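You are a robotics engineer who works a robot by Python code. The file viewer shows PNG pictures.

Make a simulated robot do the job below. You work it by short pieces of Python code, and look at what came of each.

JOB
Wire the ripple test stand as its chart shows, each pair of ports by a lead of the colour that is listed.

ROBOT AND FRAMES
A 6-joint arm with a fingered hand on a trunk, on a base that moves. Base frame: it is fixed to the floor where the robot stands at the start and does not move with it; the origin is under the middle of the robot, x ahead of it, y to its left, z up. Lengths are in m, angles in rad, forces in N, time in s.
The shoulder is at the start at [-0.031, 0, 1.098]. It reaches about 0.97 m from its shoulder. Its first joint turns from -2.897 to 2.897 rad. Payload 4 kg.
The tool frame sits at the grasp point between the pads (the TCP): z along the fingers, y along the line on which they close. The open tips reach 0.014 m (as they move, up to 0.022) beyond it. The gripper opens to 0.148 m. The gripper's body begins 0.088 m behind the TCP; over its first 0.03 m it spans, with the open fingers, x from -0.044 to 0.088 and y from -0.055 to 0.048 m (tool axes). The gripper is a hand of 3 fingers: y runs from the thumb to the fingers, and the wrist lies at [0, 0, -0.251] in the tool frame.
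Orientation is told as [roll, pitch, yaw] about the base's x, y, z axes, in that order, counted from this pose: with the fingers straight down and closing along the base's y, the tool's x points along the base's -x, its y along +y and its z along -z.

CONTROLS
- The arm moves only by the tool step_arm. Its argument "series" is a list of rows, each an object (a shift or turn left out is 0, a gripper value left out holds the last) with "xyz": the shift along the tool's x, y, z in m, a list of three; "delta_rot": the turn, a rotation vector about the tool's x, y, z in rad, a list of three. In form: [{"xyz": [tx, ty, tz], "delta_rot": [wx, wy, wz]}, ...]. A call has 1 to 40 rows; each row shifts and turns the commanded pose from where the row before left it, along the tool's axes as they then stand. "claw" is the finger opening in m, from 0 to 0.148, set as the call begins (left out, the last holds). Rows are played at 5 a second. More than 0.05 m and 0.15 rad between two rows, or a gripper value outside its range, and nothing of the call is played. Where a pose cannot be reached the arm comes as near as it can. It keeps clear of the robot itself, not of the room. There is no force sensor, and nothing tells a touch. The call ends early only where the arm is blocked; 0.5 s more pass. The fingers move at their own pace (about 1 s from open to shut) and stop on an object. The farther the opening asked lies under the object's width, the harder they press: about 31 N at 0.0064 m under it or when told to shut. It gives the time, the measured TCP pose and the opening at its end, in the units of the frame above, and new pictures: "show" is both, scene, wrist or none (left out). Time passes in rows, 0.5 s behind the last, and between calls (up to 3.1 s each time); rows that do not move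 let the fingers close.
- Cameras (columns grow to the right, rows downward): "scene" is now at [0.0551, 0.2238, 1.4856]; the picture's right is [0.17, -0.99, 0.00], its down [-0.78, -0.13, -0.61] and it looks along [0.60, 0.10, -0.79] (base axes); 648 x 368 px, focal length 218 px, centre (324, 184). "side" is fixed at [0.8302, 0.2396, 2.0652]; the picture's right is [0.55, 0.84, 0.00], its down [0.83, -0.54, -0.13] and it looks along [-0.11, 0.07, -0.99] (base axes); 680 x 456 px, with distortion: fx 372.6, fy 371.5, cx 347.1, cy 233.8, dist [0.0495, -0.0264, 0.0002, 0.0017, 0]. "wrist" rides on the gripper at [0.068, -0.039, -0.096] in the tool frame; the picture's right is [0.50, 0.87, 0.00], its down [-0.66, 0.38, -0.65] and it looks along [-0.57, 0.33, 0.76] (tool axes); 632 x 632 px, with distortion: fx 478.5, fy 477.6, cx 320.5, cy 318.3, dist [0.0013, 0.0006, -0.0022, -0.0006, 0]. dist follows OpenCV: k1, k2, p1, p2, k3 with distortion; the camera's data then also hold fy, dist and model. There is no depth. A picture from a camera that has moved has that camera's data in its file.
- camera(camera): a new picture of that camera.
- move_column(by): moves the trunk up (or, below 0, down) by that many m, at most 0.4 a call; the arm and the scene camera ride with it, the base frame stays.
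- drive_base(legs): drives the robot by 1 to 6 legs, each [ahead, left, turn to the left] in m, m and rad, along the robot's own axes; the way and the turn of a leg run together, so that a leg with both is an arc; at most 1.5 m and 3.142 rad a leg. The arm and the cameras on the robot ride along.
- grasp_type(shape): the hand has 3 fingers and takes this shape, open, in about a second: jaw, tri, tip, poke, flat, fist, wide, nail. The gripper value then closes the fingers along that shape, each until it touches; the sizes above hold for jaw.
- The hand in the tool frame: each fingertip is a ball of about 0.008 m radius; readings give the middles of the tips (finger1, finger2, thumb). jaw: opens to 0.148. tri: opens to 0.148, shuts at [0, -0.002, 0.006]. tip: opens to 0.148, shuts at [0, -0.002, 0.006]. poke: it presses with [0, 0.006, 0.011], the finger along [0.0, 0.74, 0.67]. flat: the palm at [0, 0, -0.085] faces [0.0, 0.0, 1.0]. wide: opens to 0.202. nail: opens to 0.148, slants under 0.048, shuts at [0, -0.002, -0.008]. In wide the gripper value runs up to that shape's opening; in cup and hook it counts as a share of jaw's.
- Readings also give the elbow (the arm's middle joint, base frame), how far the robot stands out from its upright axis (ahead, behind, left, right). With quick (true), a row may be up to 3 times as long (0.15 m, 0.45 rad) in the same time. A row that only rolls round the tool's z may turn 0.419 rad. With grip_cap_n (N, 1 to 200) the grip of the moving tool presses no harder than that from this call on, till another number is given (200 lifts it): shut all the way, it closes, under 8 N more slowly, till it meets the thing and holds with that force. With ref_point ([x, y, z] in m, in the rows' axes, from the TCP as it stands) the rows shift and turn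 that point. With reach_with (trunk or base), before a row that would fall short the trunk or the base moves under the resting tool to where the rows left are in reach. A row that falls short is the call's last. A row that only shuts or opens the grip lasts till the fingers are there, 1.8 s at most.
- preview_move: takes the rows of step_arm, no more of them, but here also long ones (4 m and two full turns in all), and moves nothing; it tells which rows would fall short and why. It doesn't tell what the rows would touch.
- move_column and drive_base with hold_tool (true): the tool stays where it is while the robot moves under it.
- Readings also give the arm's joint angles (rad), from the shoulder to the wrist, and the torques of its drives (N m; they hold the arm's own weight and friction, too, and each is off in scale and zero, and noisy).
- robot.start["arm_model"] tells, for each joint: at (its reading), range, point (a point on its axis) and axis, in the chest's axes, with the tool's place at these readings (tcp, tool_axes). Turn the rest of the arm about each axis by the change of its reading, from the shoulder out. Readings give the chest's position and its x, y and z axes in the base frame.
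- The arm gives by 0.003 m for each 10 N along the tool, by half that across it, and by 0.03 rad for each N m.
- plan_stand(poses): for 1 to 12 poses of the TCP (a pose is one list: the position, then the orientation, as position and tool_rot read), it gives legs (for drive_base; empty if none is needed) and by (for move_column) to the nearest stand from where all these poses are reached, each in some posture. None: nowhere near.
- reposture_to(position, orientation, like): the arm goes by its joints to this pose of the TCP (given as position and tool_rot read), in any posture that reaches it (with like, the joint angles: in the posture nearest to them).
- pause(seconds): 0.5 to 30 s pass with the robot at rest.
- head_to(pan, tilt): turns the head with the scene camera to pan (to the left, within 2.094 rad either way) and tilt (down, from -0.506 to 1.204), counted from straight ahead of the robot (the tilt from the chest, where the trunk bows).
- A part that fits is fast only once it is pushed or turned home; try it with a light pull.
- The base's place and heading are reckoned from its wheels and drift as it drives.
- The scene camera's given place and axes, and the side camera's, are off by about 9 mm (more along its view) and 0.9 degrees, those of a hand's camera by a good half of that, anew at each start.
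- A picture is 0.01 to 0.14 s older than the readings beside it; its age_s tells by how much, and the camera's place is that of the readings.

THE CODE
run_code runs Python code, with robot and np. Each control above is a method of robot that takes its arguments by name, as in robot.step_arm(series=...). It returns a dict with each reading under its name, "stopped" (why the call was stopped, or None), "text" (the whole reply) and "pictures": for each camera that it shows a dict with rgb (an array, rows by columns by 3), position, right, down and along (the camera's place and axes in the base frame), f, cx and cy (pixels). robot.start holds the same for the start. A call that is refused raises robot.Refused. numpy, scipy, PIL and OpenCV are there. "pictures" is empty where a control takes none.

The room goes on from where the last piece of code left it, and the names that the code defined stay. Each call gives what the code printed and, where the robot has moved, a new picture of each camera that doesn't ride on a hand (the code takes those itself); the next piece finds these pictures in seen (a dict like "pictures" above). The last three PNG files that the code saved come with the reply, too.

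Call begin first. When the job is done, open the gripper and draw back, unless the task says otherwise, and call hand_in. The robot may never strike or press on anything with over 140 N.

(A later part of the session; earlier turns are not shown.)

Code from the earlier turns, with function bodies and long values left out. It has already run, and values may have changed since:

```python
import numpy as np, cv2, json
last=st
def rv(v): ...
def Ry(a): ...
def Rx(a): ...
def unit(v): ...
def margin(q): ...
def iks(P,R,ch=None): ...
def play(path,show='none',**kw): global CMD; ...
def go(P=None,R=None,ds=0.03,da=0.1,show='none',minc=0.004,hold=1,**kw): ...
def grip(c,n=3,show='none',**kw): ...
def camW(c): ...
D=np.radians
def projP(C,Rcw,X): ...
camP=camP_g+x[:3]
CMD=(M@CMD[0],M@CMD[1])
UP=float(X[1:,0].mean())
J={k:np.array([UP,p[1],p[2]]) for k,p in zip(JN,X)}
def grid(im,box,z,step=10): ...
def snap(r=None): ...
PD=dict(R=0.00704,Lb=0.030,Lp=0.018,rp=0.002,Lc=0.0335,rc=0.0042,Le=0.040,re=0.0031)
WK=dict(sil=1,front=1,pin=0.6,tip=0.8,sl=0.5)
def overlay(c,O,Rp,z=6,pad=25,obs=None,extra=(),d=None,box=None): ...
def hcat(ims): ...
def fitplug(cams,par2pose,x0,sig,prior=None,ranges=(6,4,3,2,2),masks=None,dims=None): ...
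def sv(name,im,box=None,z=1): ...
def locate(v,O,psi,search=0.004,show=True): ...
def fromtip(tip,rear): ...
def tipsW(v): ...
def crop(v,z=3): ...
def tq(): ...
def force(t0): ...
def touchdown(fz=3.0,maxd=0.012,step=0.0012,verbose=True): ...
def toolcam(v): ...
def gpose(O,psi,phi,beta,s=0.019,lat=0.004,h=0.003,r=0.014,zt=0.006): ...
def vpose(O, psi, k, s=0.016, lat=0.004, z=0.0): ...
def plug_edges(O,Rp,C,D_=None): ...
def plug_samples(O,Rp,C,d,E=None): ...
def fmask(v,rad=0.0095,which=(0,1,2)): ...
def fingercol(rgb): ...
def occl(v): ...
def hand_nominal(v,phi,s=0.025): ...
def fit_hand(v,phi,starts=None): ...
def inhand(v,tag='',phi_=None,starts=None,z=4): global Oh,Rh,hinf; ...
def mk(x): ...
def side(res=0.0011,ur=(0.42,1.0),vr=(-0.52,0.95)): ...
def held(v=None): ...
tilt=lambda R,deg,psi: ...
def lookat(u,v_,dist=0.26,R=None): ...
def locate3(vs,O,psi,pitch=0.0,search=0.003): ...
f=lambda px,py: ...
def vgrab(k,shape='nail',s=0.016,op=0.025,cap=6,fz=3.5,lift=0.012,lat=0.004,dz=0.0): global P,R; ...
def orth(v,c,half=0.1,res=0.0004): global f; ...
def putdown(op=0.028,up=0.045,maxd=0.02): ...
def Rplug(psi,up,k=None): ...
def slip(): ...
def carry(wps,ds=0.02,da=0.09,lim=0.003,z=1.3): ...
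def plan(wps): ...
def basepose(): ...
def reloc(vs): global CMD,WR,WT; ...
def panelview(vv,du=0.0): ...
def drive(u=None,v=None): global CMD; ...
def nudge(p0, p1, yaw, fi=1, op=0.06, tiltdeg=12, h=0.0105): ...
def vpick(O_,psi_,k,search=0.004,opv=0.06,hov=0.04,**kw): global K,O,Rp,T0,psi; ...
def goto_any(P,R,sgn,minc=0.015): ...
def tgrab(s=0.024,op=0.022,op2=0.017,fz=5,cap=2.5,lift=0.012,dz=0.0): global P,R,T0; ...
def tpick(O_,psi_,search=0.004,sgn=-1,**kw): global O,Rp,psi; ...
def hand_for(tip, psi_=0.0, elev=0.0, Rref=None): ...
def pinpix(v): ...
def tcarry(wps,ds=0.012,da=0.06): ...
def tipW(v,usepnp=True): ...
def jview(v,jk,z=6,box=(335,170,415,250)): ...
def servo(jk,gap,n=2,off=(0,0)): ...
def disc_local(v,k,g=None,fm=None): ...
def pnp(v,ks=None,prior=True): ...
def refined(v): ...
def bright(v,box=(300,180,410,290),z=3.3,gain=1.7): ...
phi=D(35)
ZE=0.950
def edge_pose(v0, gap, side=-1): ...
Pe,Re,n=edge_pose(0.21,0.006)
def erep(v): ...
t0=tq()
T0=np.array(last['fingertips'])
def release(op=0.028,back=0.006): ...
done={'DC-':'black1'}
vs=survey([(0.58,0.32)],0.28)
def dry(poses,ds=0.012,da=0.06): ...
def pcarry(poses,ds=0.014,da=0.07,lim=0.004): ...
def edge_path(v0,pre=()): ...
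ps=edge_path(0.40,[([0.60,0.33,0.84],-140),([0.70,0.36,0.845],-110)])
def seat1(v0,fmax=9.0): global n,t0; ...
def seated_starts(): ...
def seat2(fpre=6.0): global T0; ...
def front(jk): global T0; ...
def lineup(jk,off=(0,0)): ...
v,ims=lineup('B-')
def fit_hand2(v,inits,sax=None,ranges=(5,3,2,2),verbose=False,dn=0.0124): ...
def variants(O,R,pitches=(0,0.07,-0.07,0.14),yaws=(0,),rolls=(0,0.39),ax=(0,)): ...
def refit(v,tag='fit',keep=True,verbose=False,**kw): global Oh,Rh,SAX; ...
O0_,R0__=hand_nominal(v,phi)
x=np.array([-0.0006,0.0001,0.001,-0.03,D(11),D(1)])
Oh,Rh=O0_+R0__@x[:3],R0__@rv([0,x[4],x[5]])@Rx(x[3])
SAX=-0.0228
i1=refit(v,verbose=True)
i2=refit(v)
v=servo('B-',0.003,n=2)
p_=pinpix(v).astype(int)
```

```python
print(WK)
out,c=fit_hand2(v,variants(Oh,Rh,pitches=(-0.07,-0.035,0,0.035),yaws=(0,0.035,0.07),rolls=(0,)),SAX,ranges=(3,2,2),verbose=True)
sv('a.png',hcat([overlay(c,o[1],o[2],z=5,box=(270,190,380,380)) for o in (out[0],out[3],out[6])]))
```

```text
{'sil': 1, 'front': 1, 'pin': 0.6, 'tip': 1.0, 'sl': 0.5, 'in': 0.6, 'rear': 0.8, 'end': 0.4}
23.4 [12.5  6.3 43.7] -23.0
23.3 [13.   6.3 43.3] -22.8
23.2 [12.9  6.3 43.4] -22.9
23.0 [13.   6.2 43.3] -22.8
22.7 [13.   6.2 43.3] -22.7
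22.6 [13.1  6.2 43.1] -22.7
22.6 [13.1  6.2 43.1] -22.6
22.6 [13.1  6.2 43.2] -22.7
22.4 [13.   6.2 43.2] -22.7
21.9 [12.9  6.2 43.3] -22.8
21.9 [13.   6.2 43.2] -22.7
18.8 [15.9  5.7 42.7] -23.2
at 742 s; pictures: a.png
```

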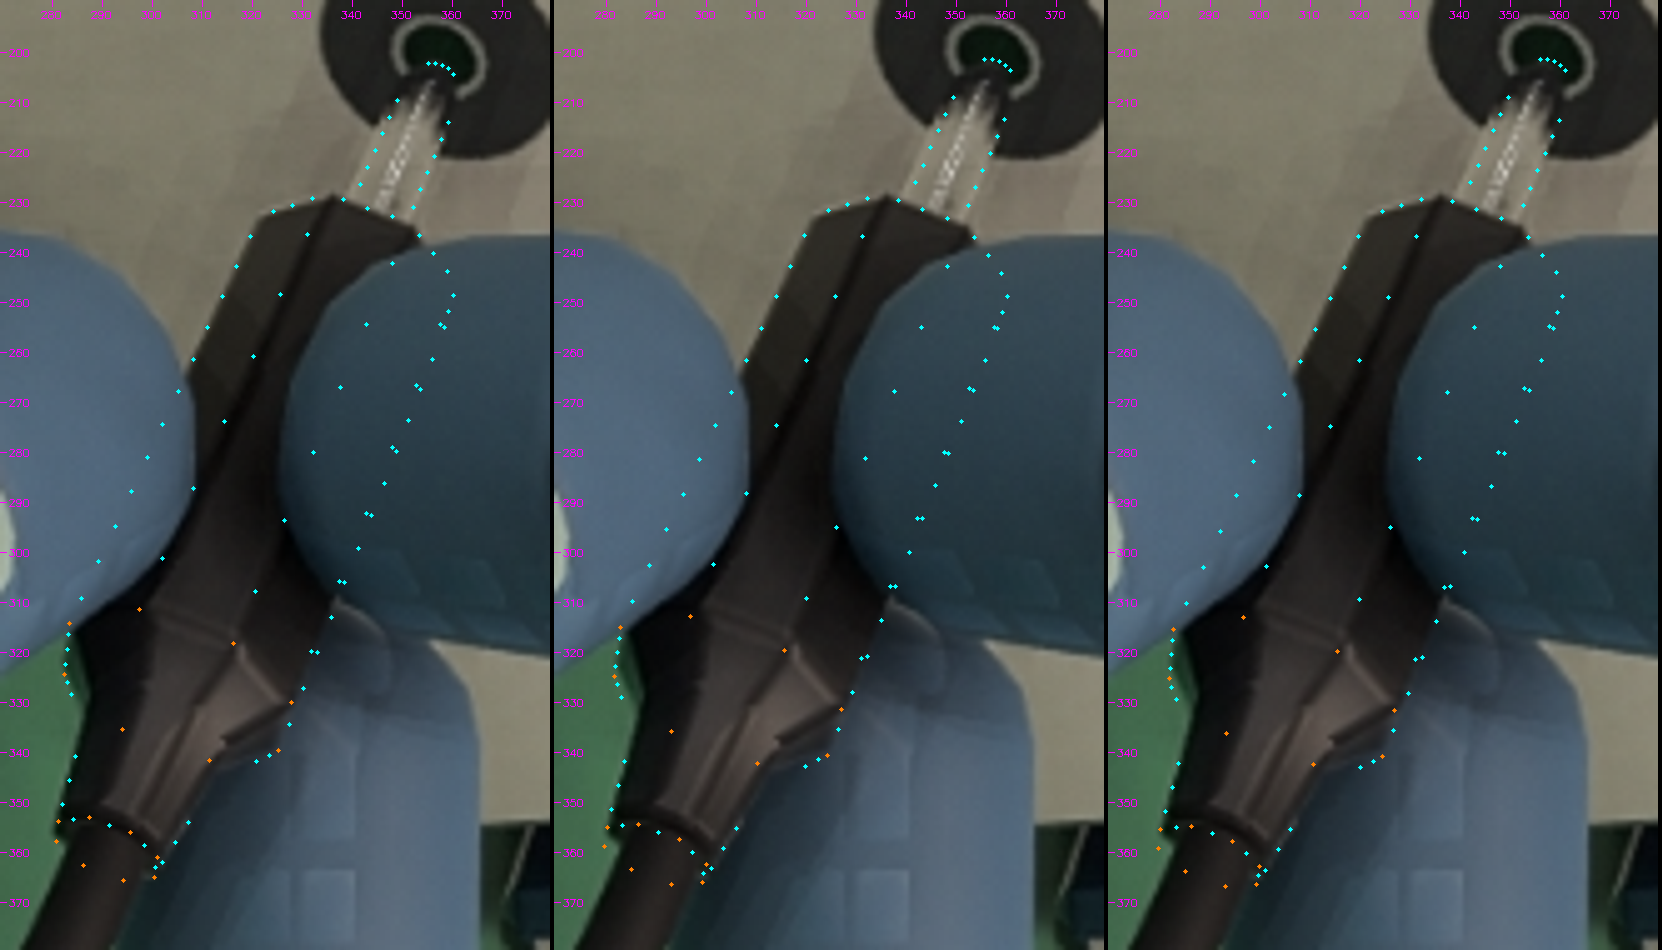

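```python
Oh,Rh=out[0][1:]
def dvariants(O,R,ds_=(-0.07,-0.035,0.035,0.07)):
    C0=O-R[:,0]*0.023;ax=unit(np.cross(R[:,0],C0-camP));return [(C0+(rv(ax*d_)@R)[:,0]*0.023,rv(ax*d_)@R) for d_ in ds_]
def refit(v,tag='fit',keep=True,verbose=False,dn=0.0124,**kw):
    global Oh,Rh,SAX
    out,c=fit_hand2(v,variants(Oh,Rh,**kw),SAX if keep else None,dn=dn)
    o2,c=fit_hand2(v,dvariants(*out[0][1:]),SAX if keep else None,ranges=(3,2,2),dn=dn);out=sorted(out+o2,key=lambda o:-o[0])
    sc,Oh,Rh=out[0];q=(v['tips']-Oh)@Rh
    if not keep: SAX=float(q[:,0].mean())
    tip=Oh+Rh[:,0]*0.018;aw=v['tool'][1]@Rh[:,0];alt=[(round(o[0],1),round(float(np.linalg.norm(o[1]+o[2][:,0]*0.018-tip))*1e3,1)) for o in out[1:]]
    print(tag,'score',round(sc,1),'alt',[a for a in alt if a[1]>0.8][:1],'tip',(tip*1e3).round(1),'tilt',np.degrees(np.arccos(Rh[2,0])).round(1),'world',np.degrees([np.arctan2(aw[1],aw[0]),np.arcsin(aw[2])]).round(1),'tips',(q*1e3).round(1).tolist())
    return overlay(c,Oh,Rh,z=4,box=(260,180,400,380))
def enter(jk,depth=0.0065):
    global t0,T0
    t0=tq();T0=np.array(last['fingertips']);ims=[];p_=pinpix(snap()).astype(int)
    for i in range(10):
        v=snap(play([(CMD[0]+[0.0015,0,0],CMD[1])],show='wrist'));F=force(t0);t,a_,r_=tipW(v);d=t-J[jk]
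        print((d*1e3).round(1),F.round(1),round(slip()*1e3,1));ims.append(jview(v,jk,3.5,(p_[0]-40,p_[1]-35,p_[0]+35,p_[1]+55)))
        if d[0]>depth and F[0]>-6 and slip()<0.003: return True,ims[-7:]
        if F[0]<-(4 if d[0]<0.004 else 6) or slip()>0.003: return False,ims[-7:]
    return False,ims[-7:]
def home(jk,fmax=19,pull=True):
    ims=[];cap=8;log=[]
    for i in range(22):
        v=snap(play([(CMD[0]+[0.0022,0,0],CMD[1])],show='wrist'));F=force(t0);t,a_,r_=tipW(v);d=t-J[jk];log.append((round(d[0]*1e3,1),round(-F[0],1)))
        if cap==8 and d[0]>0.010: cap=14;grip(0.0,n=2,grip_cap_n=14)
        if F[0]<-fmax or d[0]>0.0235 or slip()>0.005: break
    print(log,'lat',(d[1:]*1e3).round(1),F.round(1),'slip',round(slip()*1e3,1));p_=pinpix(v).astype(int)
    return v,grid(v['rgb'],(270,190,390,380),4,20)
v=servo('B-',0.0025,n=2)
ok,ims=enter('B-');print(ok);sv('a.png',hcat(ims))
if ok: v,im=home('B-');sv('b.png',im)
```

```text
servo [-2.75 -0.87  0.33] dir [2.7 0.9] ['B+', 'B-']
[-1.2 -0.7  0.5] [-1.2 -0.2  1.2] 0.0
[-0.2 -0.5  0.5] [-1.5 -0.2  1.1] 0.0
[ 2.  -0.9  0.4] [-1.2  0.2  0.8] 0.0
[ 3.6 -0.4  0.6] [-1.   0.3  0.9] 0.0
[5.  0.1 1.5] [-2.7  0.5  0.8] 1.6
[ 6.1 -0.2  1.5] [-4.1  0.5  0.8] 1.6
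[7.  0.2 1.8] [-5.5 -0.4  1.5] 2.6
True
[(np.float64(7.8), np.float64(6.3)), (np.float64(11.6), np.float64(6.4)), (np.float64(12.8), np.float64(5.9)), (np.float64(13.8), np.float64(7.6)), (np.float64(15.1), np.float64(12.3)), (np.float64(15.6), np.float64(12.1)), (np.float64(17.3), np.float64(12.3)), (np.float64(19.8), np.float64(11.2)), (np.float64(20.4), np.float64(16.3)), (np.float64(20.8), np.float64(23.9))] lat [0.3 1.4] [-23.9   2.2   6.5] slip 2.4
at 755 s; pictures: scene, side, a.png, b.png
```

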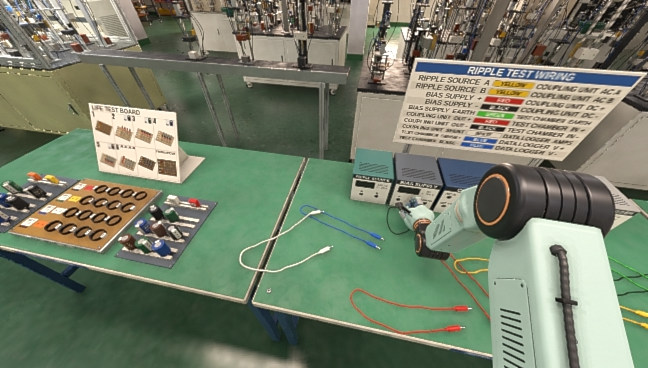

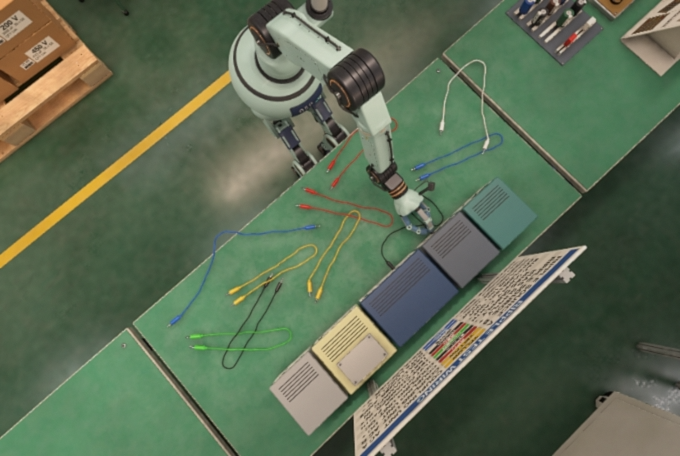

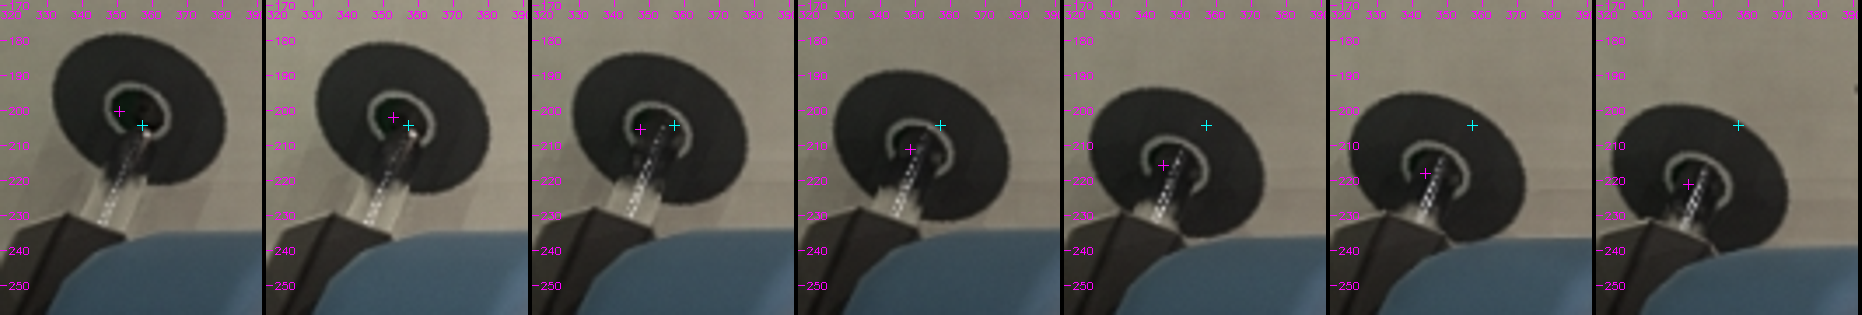

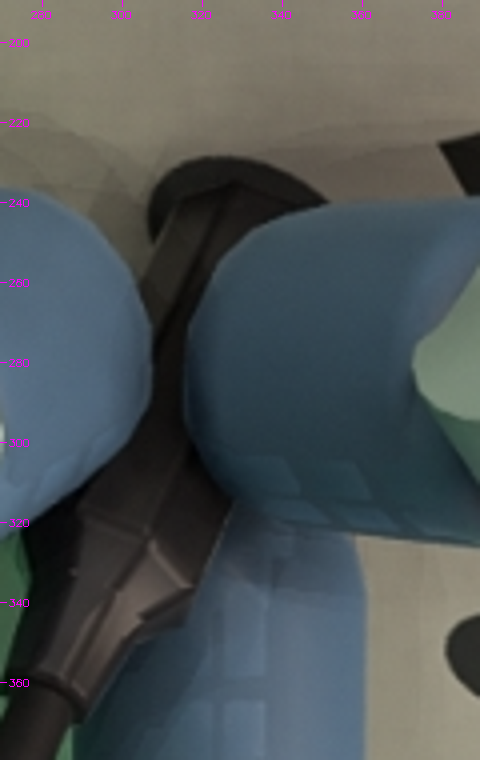

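```python
v,v2=release(back=0.008);done['B-']='black1'
grip(0.1,n=2);go(CMD[0]+[-0.03,0,0.05])
v3=panelview(0.35)
sv('a.png',hcat([v['rgb'],v3['rgb']]));sv('c.png',side())
```

```text
at 764 s; pictures: scene, side, a.png, c.png
```

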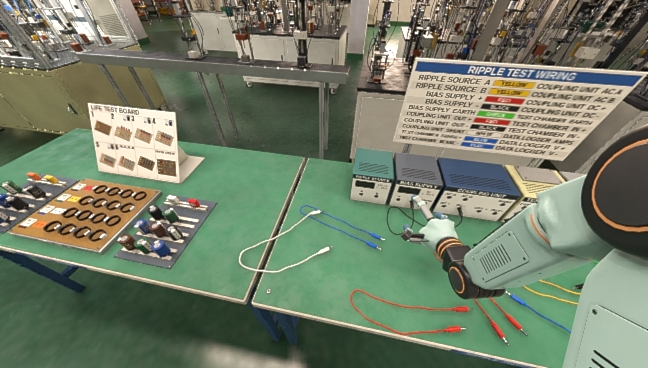

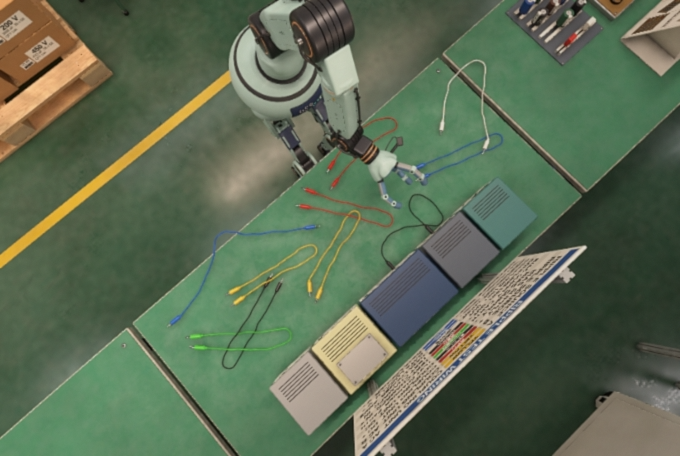

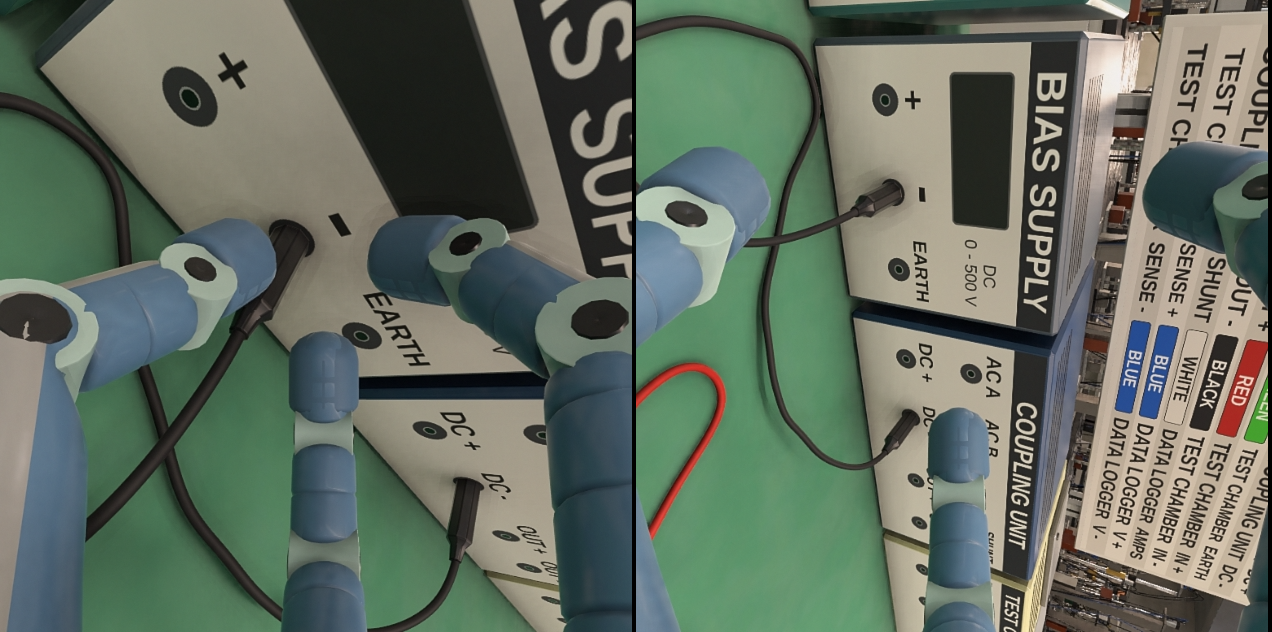

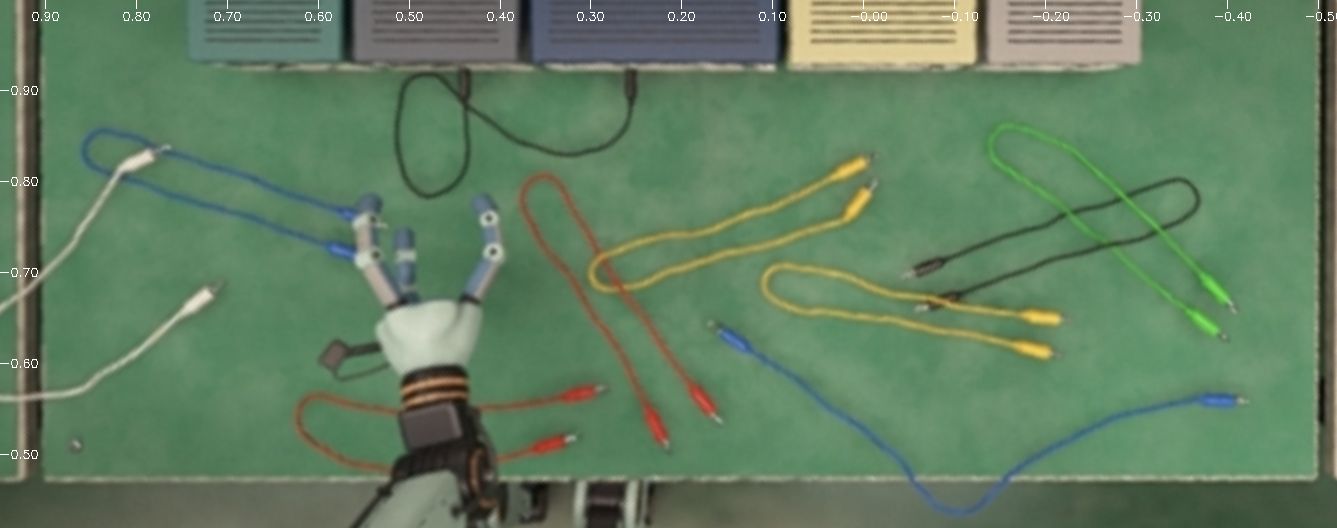

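```python
O_,psi_,Rp_=locate(vs[0],*fromtip(f(390,591) if False else (0.5225,0.3125),(0.507,0.368)))
P,R=gpose(O_,psi_,phi,0,0.02,0);print([(q.round(2),round(margin(q),2)) for q in iks(P,R)])
v,ims=tpick(O_,psi_);sv('a.png',hcat(ims));SAX0=float(((v['tips']-Oh)@Rh)[:,0].mean());print(SAX0)
ps=edge_path(0.27,[([0.55,0.31,0.845],-80),([0.68,0.29,0.85],-85)]);c=dry(ps)
```

```text
plug [0.518  0.3297 0.806 ] psi -73.6 roll -4.0 n 62 cost 9
[(array([-0.39,  0.74,  2.48,  1.53, -1.01,  1.31]), 0.09), (array([-0.39,  0.74,  2.48, -1.61,  1.01, -1.83]), 0.09)]
goj refused unsafe {'ok': True, 'margin': -0.003, 'dq': 0.085, 'q': array([-0.41,  0.34,  2.57,  1.74, -1.03,  0.95]), 'sing': 1.03, 'table': 0.0993, 'box': 0.1292, 'chart'
Traceback (most recent call last):
  File "code107", line 3, in <module>
    v,ims=tpick(O_,psi_);sv('a.png',hcat(ims));SAX0=float(((v['tips']-Oh)@Rh)[:,0].mean());print(SAX0)
          ~~~~~^^^^^^^^^
  File "code72", line 26, in tpick
    goto_any(P+[0,0,0.11],R,sgn)
    ~~~~~~~~^^^^^^^^^^^^^^^^^^^^
  File "code72", line 7, in goto_any
    return repost(P,R,sgn,minc=minc)
  File "code16", line 5, in repost
    assert margin(q1)>0.03,q1
           ^^^^^^^^^^^^^^^
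AssertionError: [-0.4131  0.3408  2.5689  1.7377 -1.034   0.9514]
at 766 s; pictures: scene, side
```

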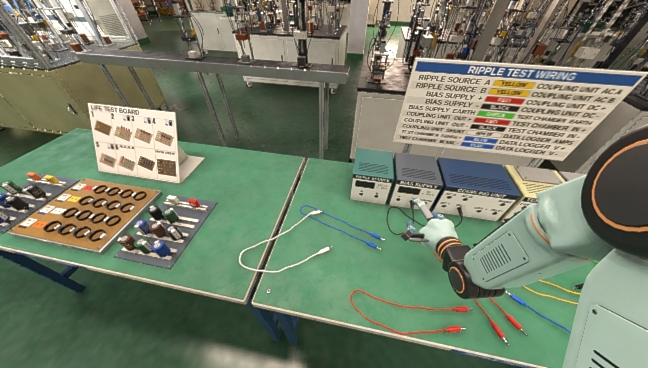

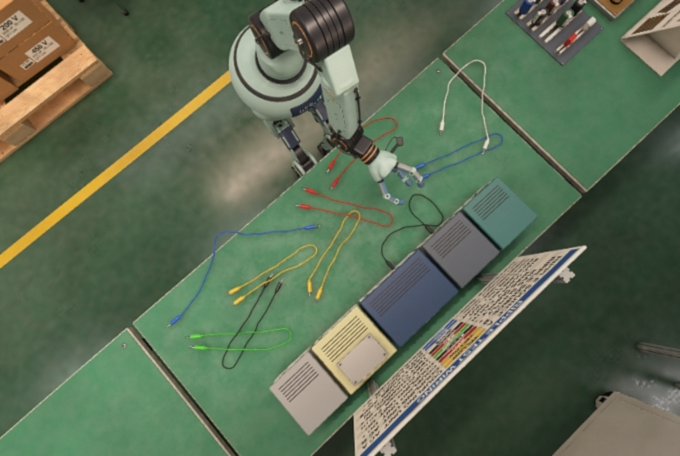

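```python
grip(0.1,n=1);drive(0.231,0.28)
va=panelview(0.33);vb=panelview(0.10);reloc([va,vb])
P,R=gpose(O_,psi_,phi,0,0.02,0);print([(q.round(2),round(margin(q),2)) for q in iks(P+[0,0,0.11],R)])
v,ims=tpick(O_,psi_);sv('a.png',hcat(ims));SAX0=float(((v['tips']-Oh)@Rh)[:,0].mean());print(SAX0)
ps=edge_path(0.22,[([0.55,0.31,0.845],-80),([0.68,0.27,0.85],-85)]);c=dry(ps)
```

```text
base [0.23  0.279 0.003]
reloc [['B+', 'BE', 'DC+', 'OUT+', 'OUT-', 'ACA'], ['OUT+', 'OUT-', 'IN+', 'IN-', 'S-', 'ACB', 'SH', 'CE']] [ 0.6  0.3 -0.9 -0.6] rms 0.32 base [0.231 0.28  0.002]
[(array([-0.81,  0.47,  2.28,  2.18, -1.21,  0.84]), 0.28), (array([-0.81,  0.47,  2.28, -0.97,  1.21, -2.3 ]), 0.28)]
plug [0.5181 0.3289 0.8061] psi -73.3 roll 1.0 n 56 cost 12
down op 0.0164 err [1.6 1.3 0.2] tq [-1.64, -15.29, 0.74, -0.47, 0.12, 0.4, -0.09] [[-11.5, 1.8, 22.0], [-25.2, -12.8, 2.5], [-25.7, 14.6, 3.2]]
shut op 0.0093 err [ 1.4  1.5 -0.7] tq [-1.83, -15.9, 0.97, -0.32, 0.2, 0.0, -0.14] [[-19.0, 1.7, 13.3], [-24.9, -10.4, 2.8], [-25.1, 13.1, 4.0]]
held op 0.009 tip [14.3  7.2 43.3] x [ 0.6  0.5  0.  -5.  -0.4  2.5] world psi,elev [-70.8   0.4] n 27 c 9.8 tips [[-21.2, 0.2, 13.4], [-26.2, -11.5, 2.4], [-24.9, 12.2, 4.0]]
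-0.024115932265396576
{'ok': True, 'margin': 0.382, 'dq': 0.049, 'q': [-0.7, 0.7, 2.08, 2.21, -1.17, 0.88], 'sing': 1.11, 'table': 0.0185, 'box': 0.2889, 'chart': 0.4789}
{'ok': True, 'margin': 0.382, 'dq': 0.049, 'q': [-0.46, 0.8, 1.7, 2.18, -1.27, 0.59], 'sing': 1.11, 'table': 0.0185, 'box': 0.1493, 'chart': 0.3392}
{'ok': True, 'margin': 0.382, 'dq': 0.054, 'q': [-0.26, 0.96, 1.21, 2.19, -1.38, 0.26], 'sing': 1.11, 'table': 0.0185, 'box': 0.0267, 'chart': 0.2101}
{'ok': True, 'margin': 0.382, 'dq': 0.069, 'q': [-0.31, 0.71, 1.59, 1.74, -1.18, 1.19], 'sing': 1.11, 'table': 0.0185, 'box': 0.0267, 'chart': 0.2101}
{'ok': True, 'margin': 0.382, 'dq': 0.069, 'q': [-0.28, 0.8, 1.32, 1.8, -1.2, 0.99], 'sing': 1.11, 'table': 0.0185, 'box': 0.0267, 'chart': 0.1902}
at 795 s; pictures: scene, side, a.png
```

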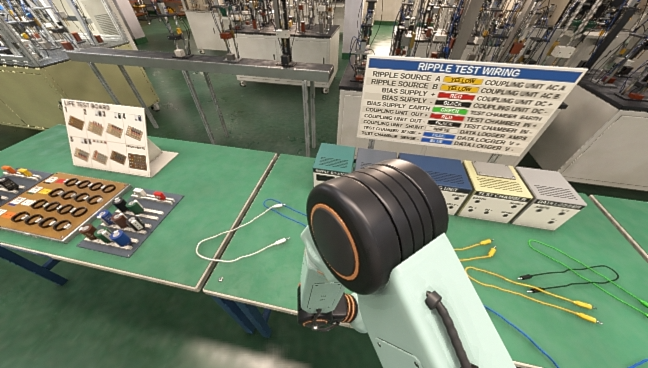

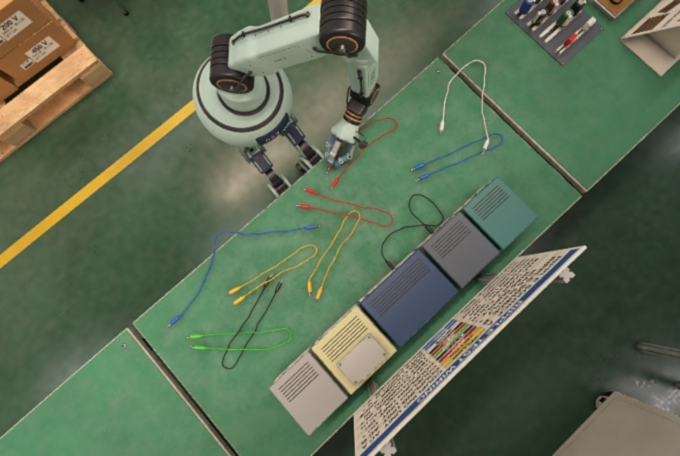

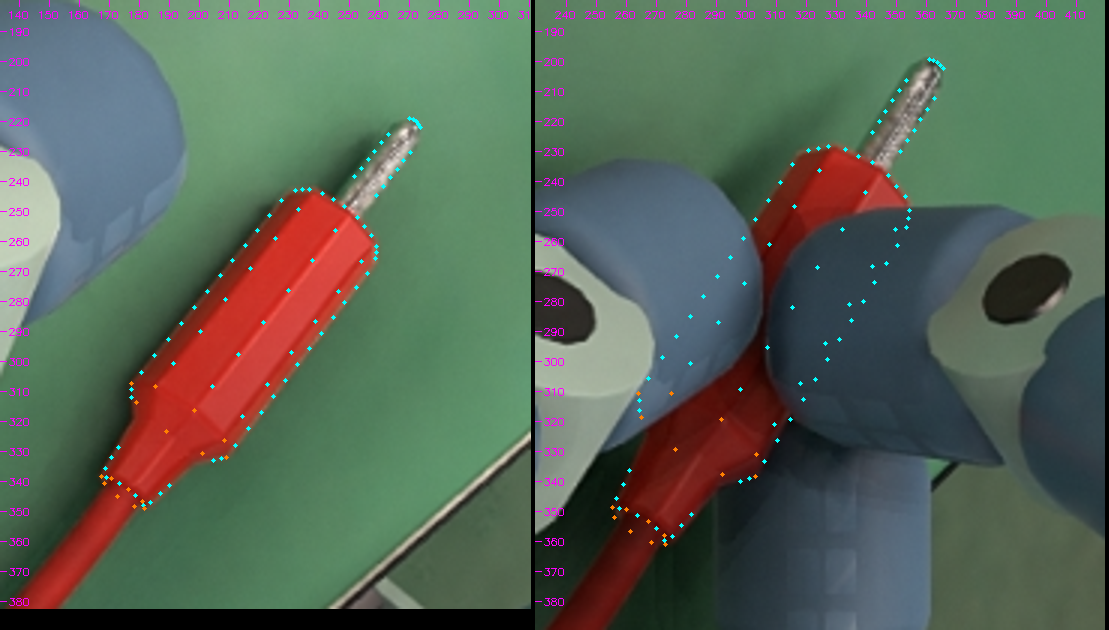

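```python
def edge_path(v0,pre=()):
    Pe,Re,n_=edge_pose(v0,0.025)
    return [hand_for(t_,D(h_),0) for t_,h_ in pre]+[hand_for([0.79,v0-0.02,0.89],D(-90),0),(Pe+[-0.06,0,-0.01],Re),(Pe,Re)]
def seat2(fpre=6.0):
    global T0,Oh,Rh,SAX
    b_=unit([1,0,1]);v=snap();tw=tipsW(v)-np.array([UP,0,ZE]);lat=float((tw[1:]@b_).mean())
    play([(CMD[0]-b_*np.clip(0.6*lat,-0.002,0.002),CMD[1])])
    for i in range(3):
        if force(t0)@n>fpre: break
        play([(CMD[0]-n*0.0014,CMD[1])])
    v=snap();erep(v)
    v=snap(grip(0.0,n=7,show='wrist',grip_cap_n=4));erep(v)
    v=snap(grip(0.0,n=4,show='wrist',grip_cap_n=8));erep(v);ims=[crop(v,2)]
    go(CMD[0]+n*0.015,ds=0.004,minc=-0.02,hold=0)
    v=snap(go(CMD[0]+[-0.05,0,0.005],ds=0.012,minc=-0.02,show='wrist',hold=2));T0=np.array(last['fingertips'])
    O0_,R0__=hand_nominal(v,phi);Rh=R0__@Ry(0.14);C0=(v['tips'][1]+v['tips'][2])/2+Rh[:,2]*0.0035
    Oh=C0+Rh[:,0]*(-SAX+0.003);SAX=SAX-0.0005
    ims.append(refit(v,'seated',keep=False,pitches=(0,0.08,-0.08,0.16),rolls=(0,0.39),ax=(0,0.0015,-0.0015)));print('SAX',SAX)
    return v,ims
def toedge(v0,pre):
    global SAX
    ps=edge_path(v0,pre);c=dry(ps[-1:] if False else ps)
    assert c['ok'] and c['margin']>0.04 and c['box']>0.005
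    v=pcarry(ps);SAX=SAX0;return v,refit(v,'edge',dn=0.0132,pitches=(0,0.06),rolls=(0,0.2))
v,i0=toedge(0.22,[([0.55,0.31,0.845],-80),([0.68,0.27,0.86],-85)])
v,ims=seat1(0.22);sv('a.png',hcat([i0]+ims))
```

```text
{'ok': True, 'margin': 0.382, 'dq': 0.049, 'q': [-0.7, 0.7, 2.08, 2.21, -1.17, 0.88], 'sing': 1.11, 'table': 0.0185, 'box': 0.2889, 'chart': 0.4789}
{'ok': True, 'margin': 0.382, 'dq': 0.049, 'q': [-0.46, 0.77, 1.71, 2.18, -1.27, 0.58], 'sing': 1.11, 'table': 0.0185, 'box': 0.1499, 'chart': 0.3392}
{'ok': True, 'margin': 0.382, 'dq': 0.049, 'q': [-0.27, 0.9, 1.27, 2.19, -1.38, 0.27], 'sing': 1.11, 'table': 0.0185, 'box': 0.0464, 'chart': 0.2201}
{'ok': True, 'margin': 0.382, 'dq': 0.068, 'q': [-0.31, 0.7, 1.58, 1.75, -1.19, 1.17], 'sing': 1.11, 'table': 0.0185, 'box': 0.0464, 'chart': 0.2201}
{'ok': True, 'margin': 0.382, 'dq': 0.068, 'q': [-0.28, 0.81, 1.3, 1.8, -1.2, 0.99], 'sing': 1.11, 'table': 0.0185, 'box': 0.0265, 'chart': 0.1866}
[0.543 0.354 0.857] slip 0.0 op 0.009
[0.677 0.314 0.872] slip 0.0 op 0.009
[0.791 0.245 0.902] slip 0.0 op 0.009
[0.832 0.247 0.971] slip 0.0 op 0.009
[0.892 0.247 0.981] slip 0.0 op 0.009
edge score 24.0 alt [(18.5, 2.0)] tip [16.9  6.8 41.7] tilt 39.3 world [-90.7   4.2] tips [[-20.4, -0.4, 13.2], [-26.5, -11.5, 2.2], [-24.2, 12.1, 4.6]]
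belly 6.5 lat -0.4 F [0. 0. 0.] tips n [25.5 16.  15.4] b [  1.1 -11.4  12.3] r [ 4.2 13.9 13.4] 0.009
steps 5
belly -1.8 lat -0.1 F [-9.1  2.9  6.1] tips n [19.3  8.4  7.4] b [  0.  -13.   12.9] r [ 7.  14.9 13.4] 0.009
belly -4.5 lat -0.3 F [-4.3  1.4  3. ] tips n [19.3  4.5  3.3] b [  0.3 -15.7  13.6] r [11.5 18.2 14.8] 0.0149
at 811 s; pictures: scene, side, a.png
```

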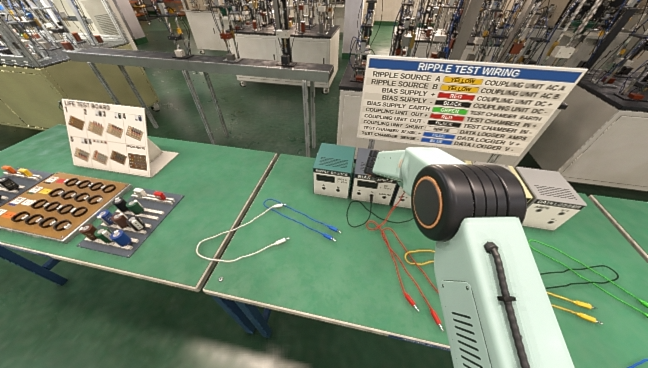

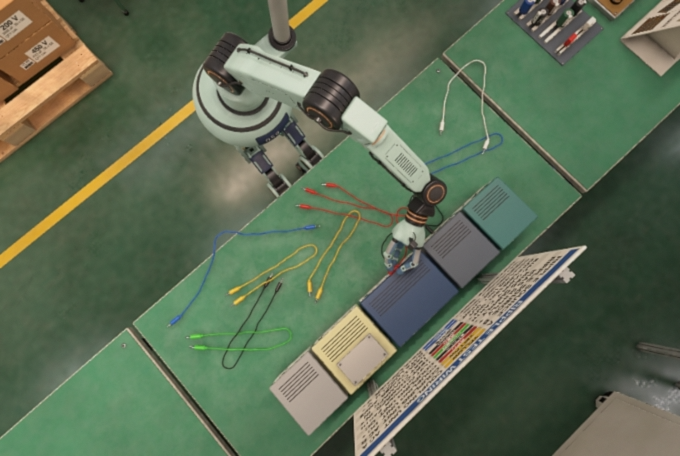

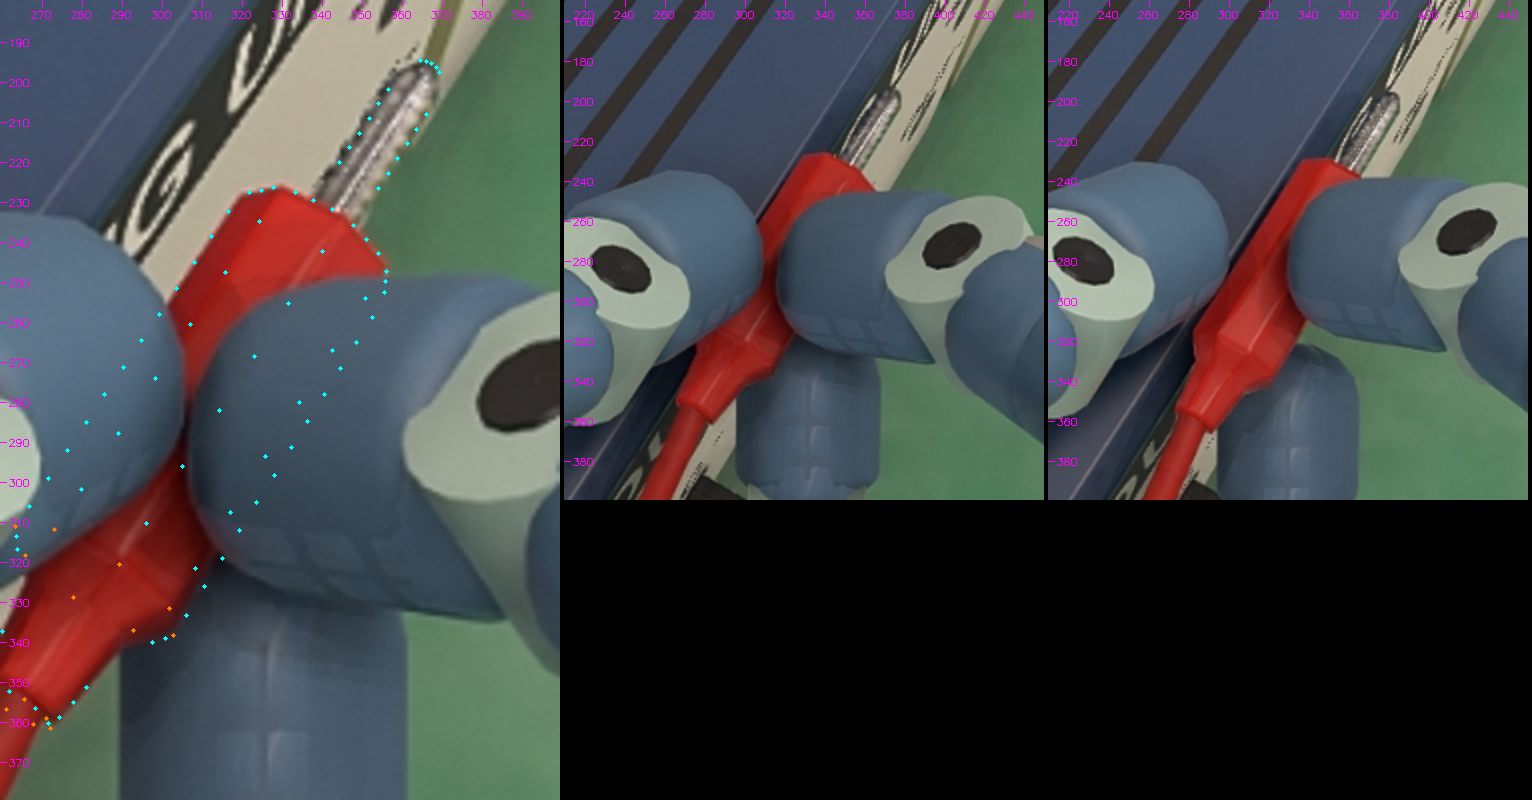

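```python
def lineup(jk,off=(0,0)):
    v=snap(go(*hand_for(J[jk]+[-0.009,0,0]),ds=0.012,da=0.05,minc=-0.004,show='wrist'));i1=refit(v,pitches=(0,0.04),rolls=(0,))
    v=servo(jk,0.003,n=2,off=off);p_=pinpix(v).astype(int)
    return v,[i1,jview(v,jk,6,(p_[0]-40,p_[1]-40,p_[0]+40,p_[1]+45))]
v,ims=seat2();sv('a.png',hcat(ims))
v,ims=front('DC+');sv('b.png',hcat(ims))
v,ims=lineup('DC+');sv('c.png',hcat(ims))
```

```text
belly -5.1 lat 0.1 F [-5.9  1.   4.1] tips n [19.6  4.6  2.7] b [ -0.3 -15.1  14. ] r [12.5 17.6 14.8] 0.0148
belly -6.1 lat 0.4 F [-3.7  0.7  2.5] tips n [18.5  4.3  3.9] b [  0.7 -11.3  12. ] r [12.2 13.8 12.1] 0.012
belly -6.0 lat 0.4 F [-3.6  0.   2.9] tips n [18.5  4.1  4. ] b [  0.8 -13.   11.2] r [11.6 15.5 11.2] 0.0121
seated score 30.6 alt [(29.3, 7.6)] tip [18.2  8.5 40.5] tilt 34.0 world [-86.8  -4. ] tips [[-17.7, 2.2, 11.9], [-25.9, -12.0, -0.1], [-24.3, 11.6, -4.2]]
SAX -0.02262378122794845
{'ok': True, 'margin': 0.88, 'dq': 0.059, 'q': [-0.34, 0.69, 1.54, 1.9, -1.13, 0.17], 'sing': 1.11, 'table': 0.1437, 'box': 0.0493, 'chart': 0.2188}
{'ok': True, 'margin': 0.571, 'dq': 0.099, 'q': [-0.28, 0.61, 2.0, 1.07, -0.78, 0.61], 'sing': 0.78, 'table': 0.0835, 'box': 0.0493, 'chart': 0.2188}
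{'ok': True, 'margin': 0.465, 'dq': 0.107, 'q': [-0.1, 0.66, 2.1, 0.23, -0.76, 0.97], 'sing': 0.75, 'table': 0.0455, 'box': 0.0493, 'chart': 0.2188}
[0.829 0.282 0.961] slip 0.8 op 0.0112
[0.815 0.306 0.901] slip 0.8 op 0.0111
[0.82  0.309 0.863] slip 0.7 op 0.0111
fit score 27.2 alt [(27.1, 1.9)] tip [17.3  7.9 40.8] tilt 33.1 world [-0.1 -1.2] tips [[-18.4, 0.0, 12.1], [-25.6, -11.8, -2.1], [-24.0, 12.2, -1.4]]
[0.842 0.309 0.851] slip 0.0 op 0.0111
fit score 23.4 alt [] tip [14.9  8.8 42.7] tilt 29.1 world [-3.2 -4.1] tips [[-20.0, -0.0, 12.1], [-25.5, -12.2, -2.6], [-25.2, 11.8, -1.8]]
fit score 25.2 alt [(23.8, 2.0)] tip [15.5  8.3 42.1] tilt 30.1 world [1.3 1. ] tips [[-19.3, 0.0, 12.1], [-25.4, -12.0, -2.4], [-24.5, 12.0, -1.7]]
servo [-3.5  -0.41  0.34] dir [1.3 1. ] ['DC+', 'ACA', 'ACB']
at 830 s; pictures: scene, side, a.png, b.png, c.png
```

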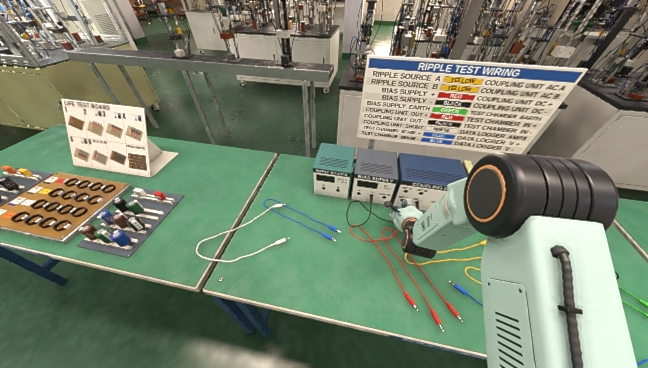

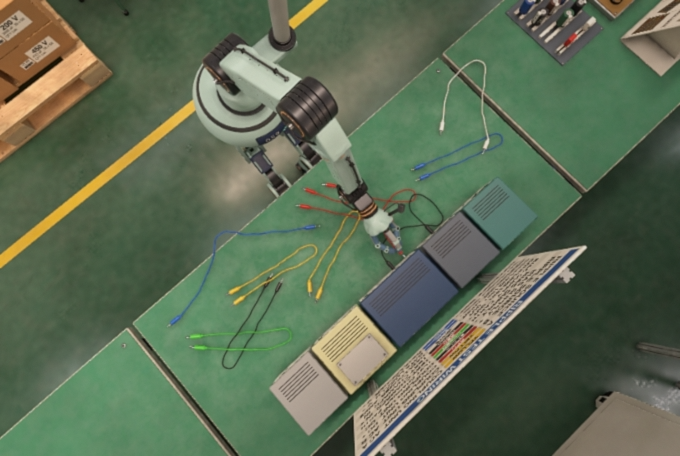

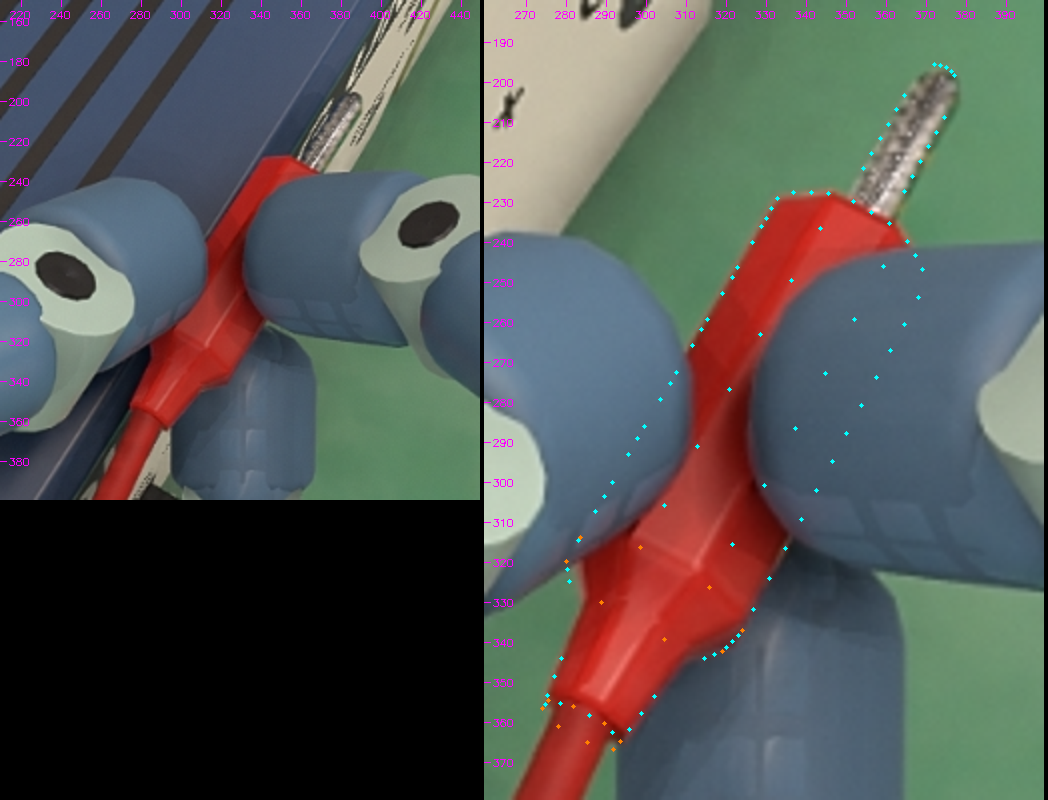

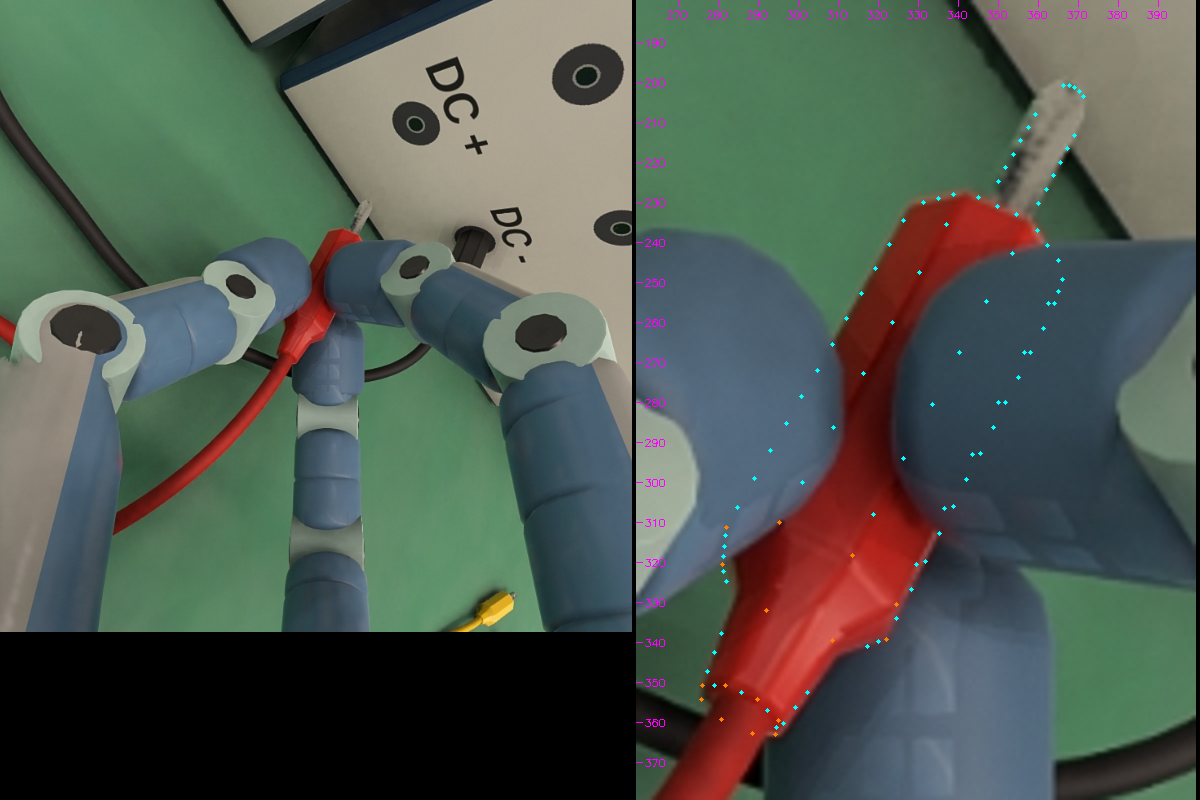

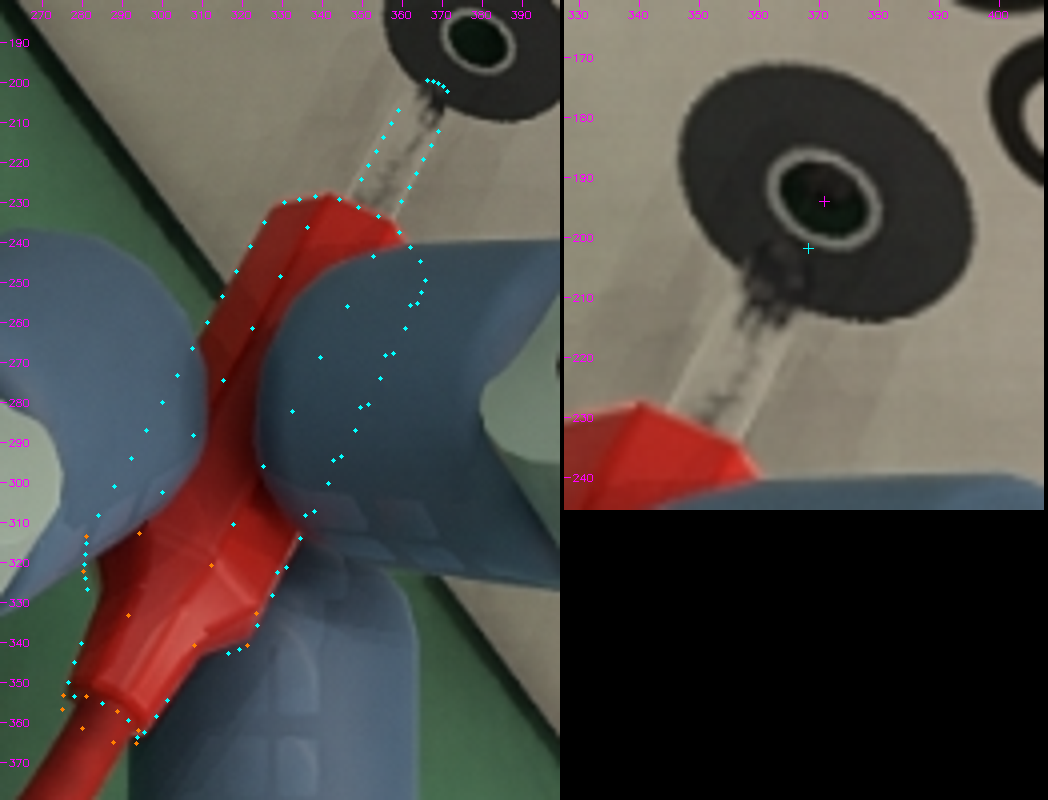

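```python
def plugin(jk,again=True):
    ims=[]
    if again:
        ims.append(refit(snap(),pitches=(0,0.04),rolls=(0,0.15)));servo(jk,0.0025,n=2)
    ok,im=enter(jk);print('entered',ok);sv('a.png',hcat(im))
    if ok:
        v,im=home(jk);ims.append(im)
    if ims: sv('b.png',hcat(ims))
    return ok
ok=plugin('DC+')
```

```text
fit score 24.0 alt [(21.0, 3.9)] tip [16.2  7.7 41.7] tilt 31.4 world [2.8 2.1] tips [[-18.9, -0.2, 12.4], [-25.6, -11.7, -2.3], [-24.2, 12.2, -1.0]]
servo [-2.41 -0.41 -0.31] dir [2.8 2.1] ['DC+', 'ACA', 'ACB']
[-1.3 -0.4 -0.3] [-1.9  0.   1.3] 0.0
[-0.7 -0.9 -0.4] [-2.8  0.2  0.3] 1.3
[-0.3 -0.3 -0.2] [-3.9  0.2 -0.2] 1.3
[-0.  -0.2 -0. ] [-6.4 -0.1  1.4] 2.2
entered False
at 834 s; pictures: scene, side, a.png, b.png
```

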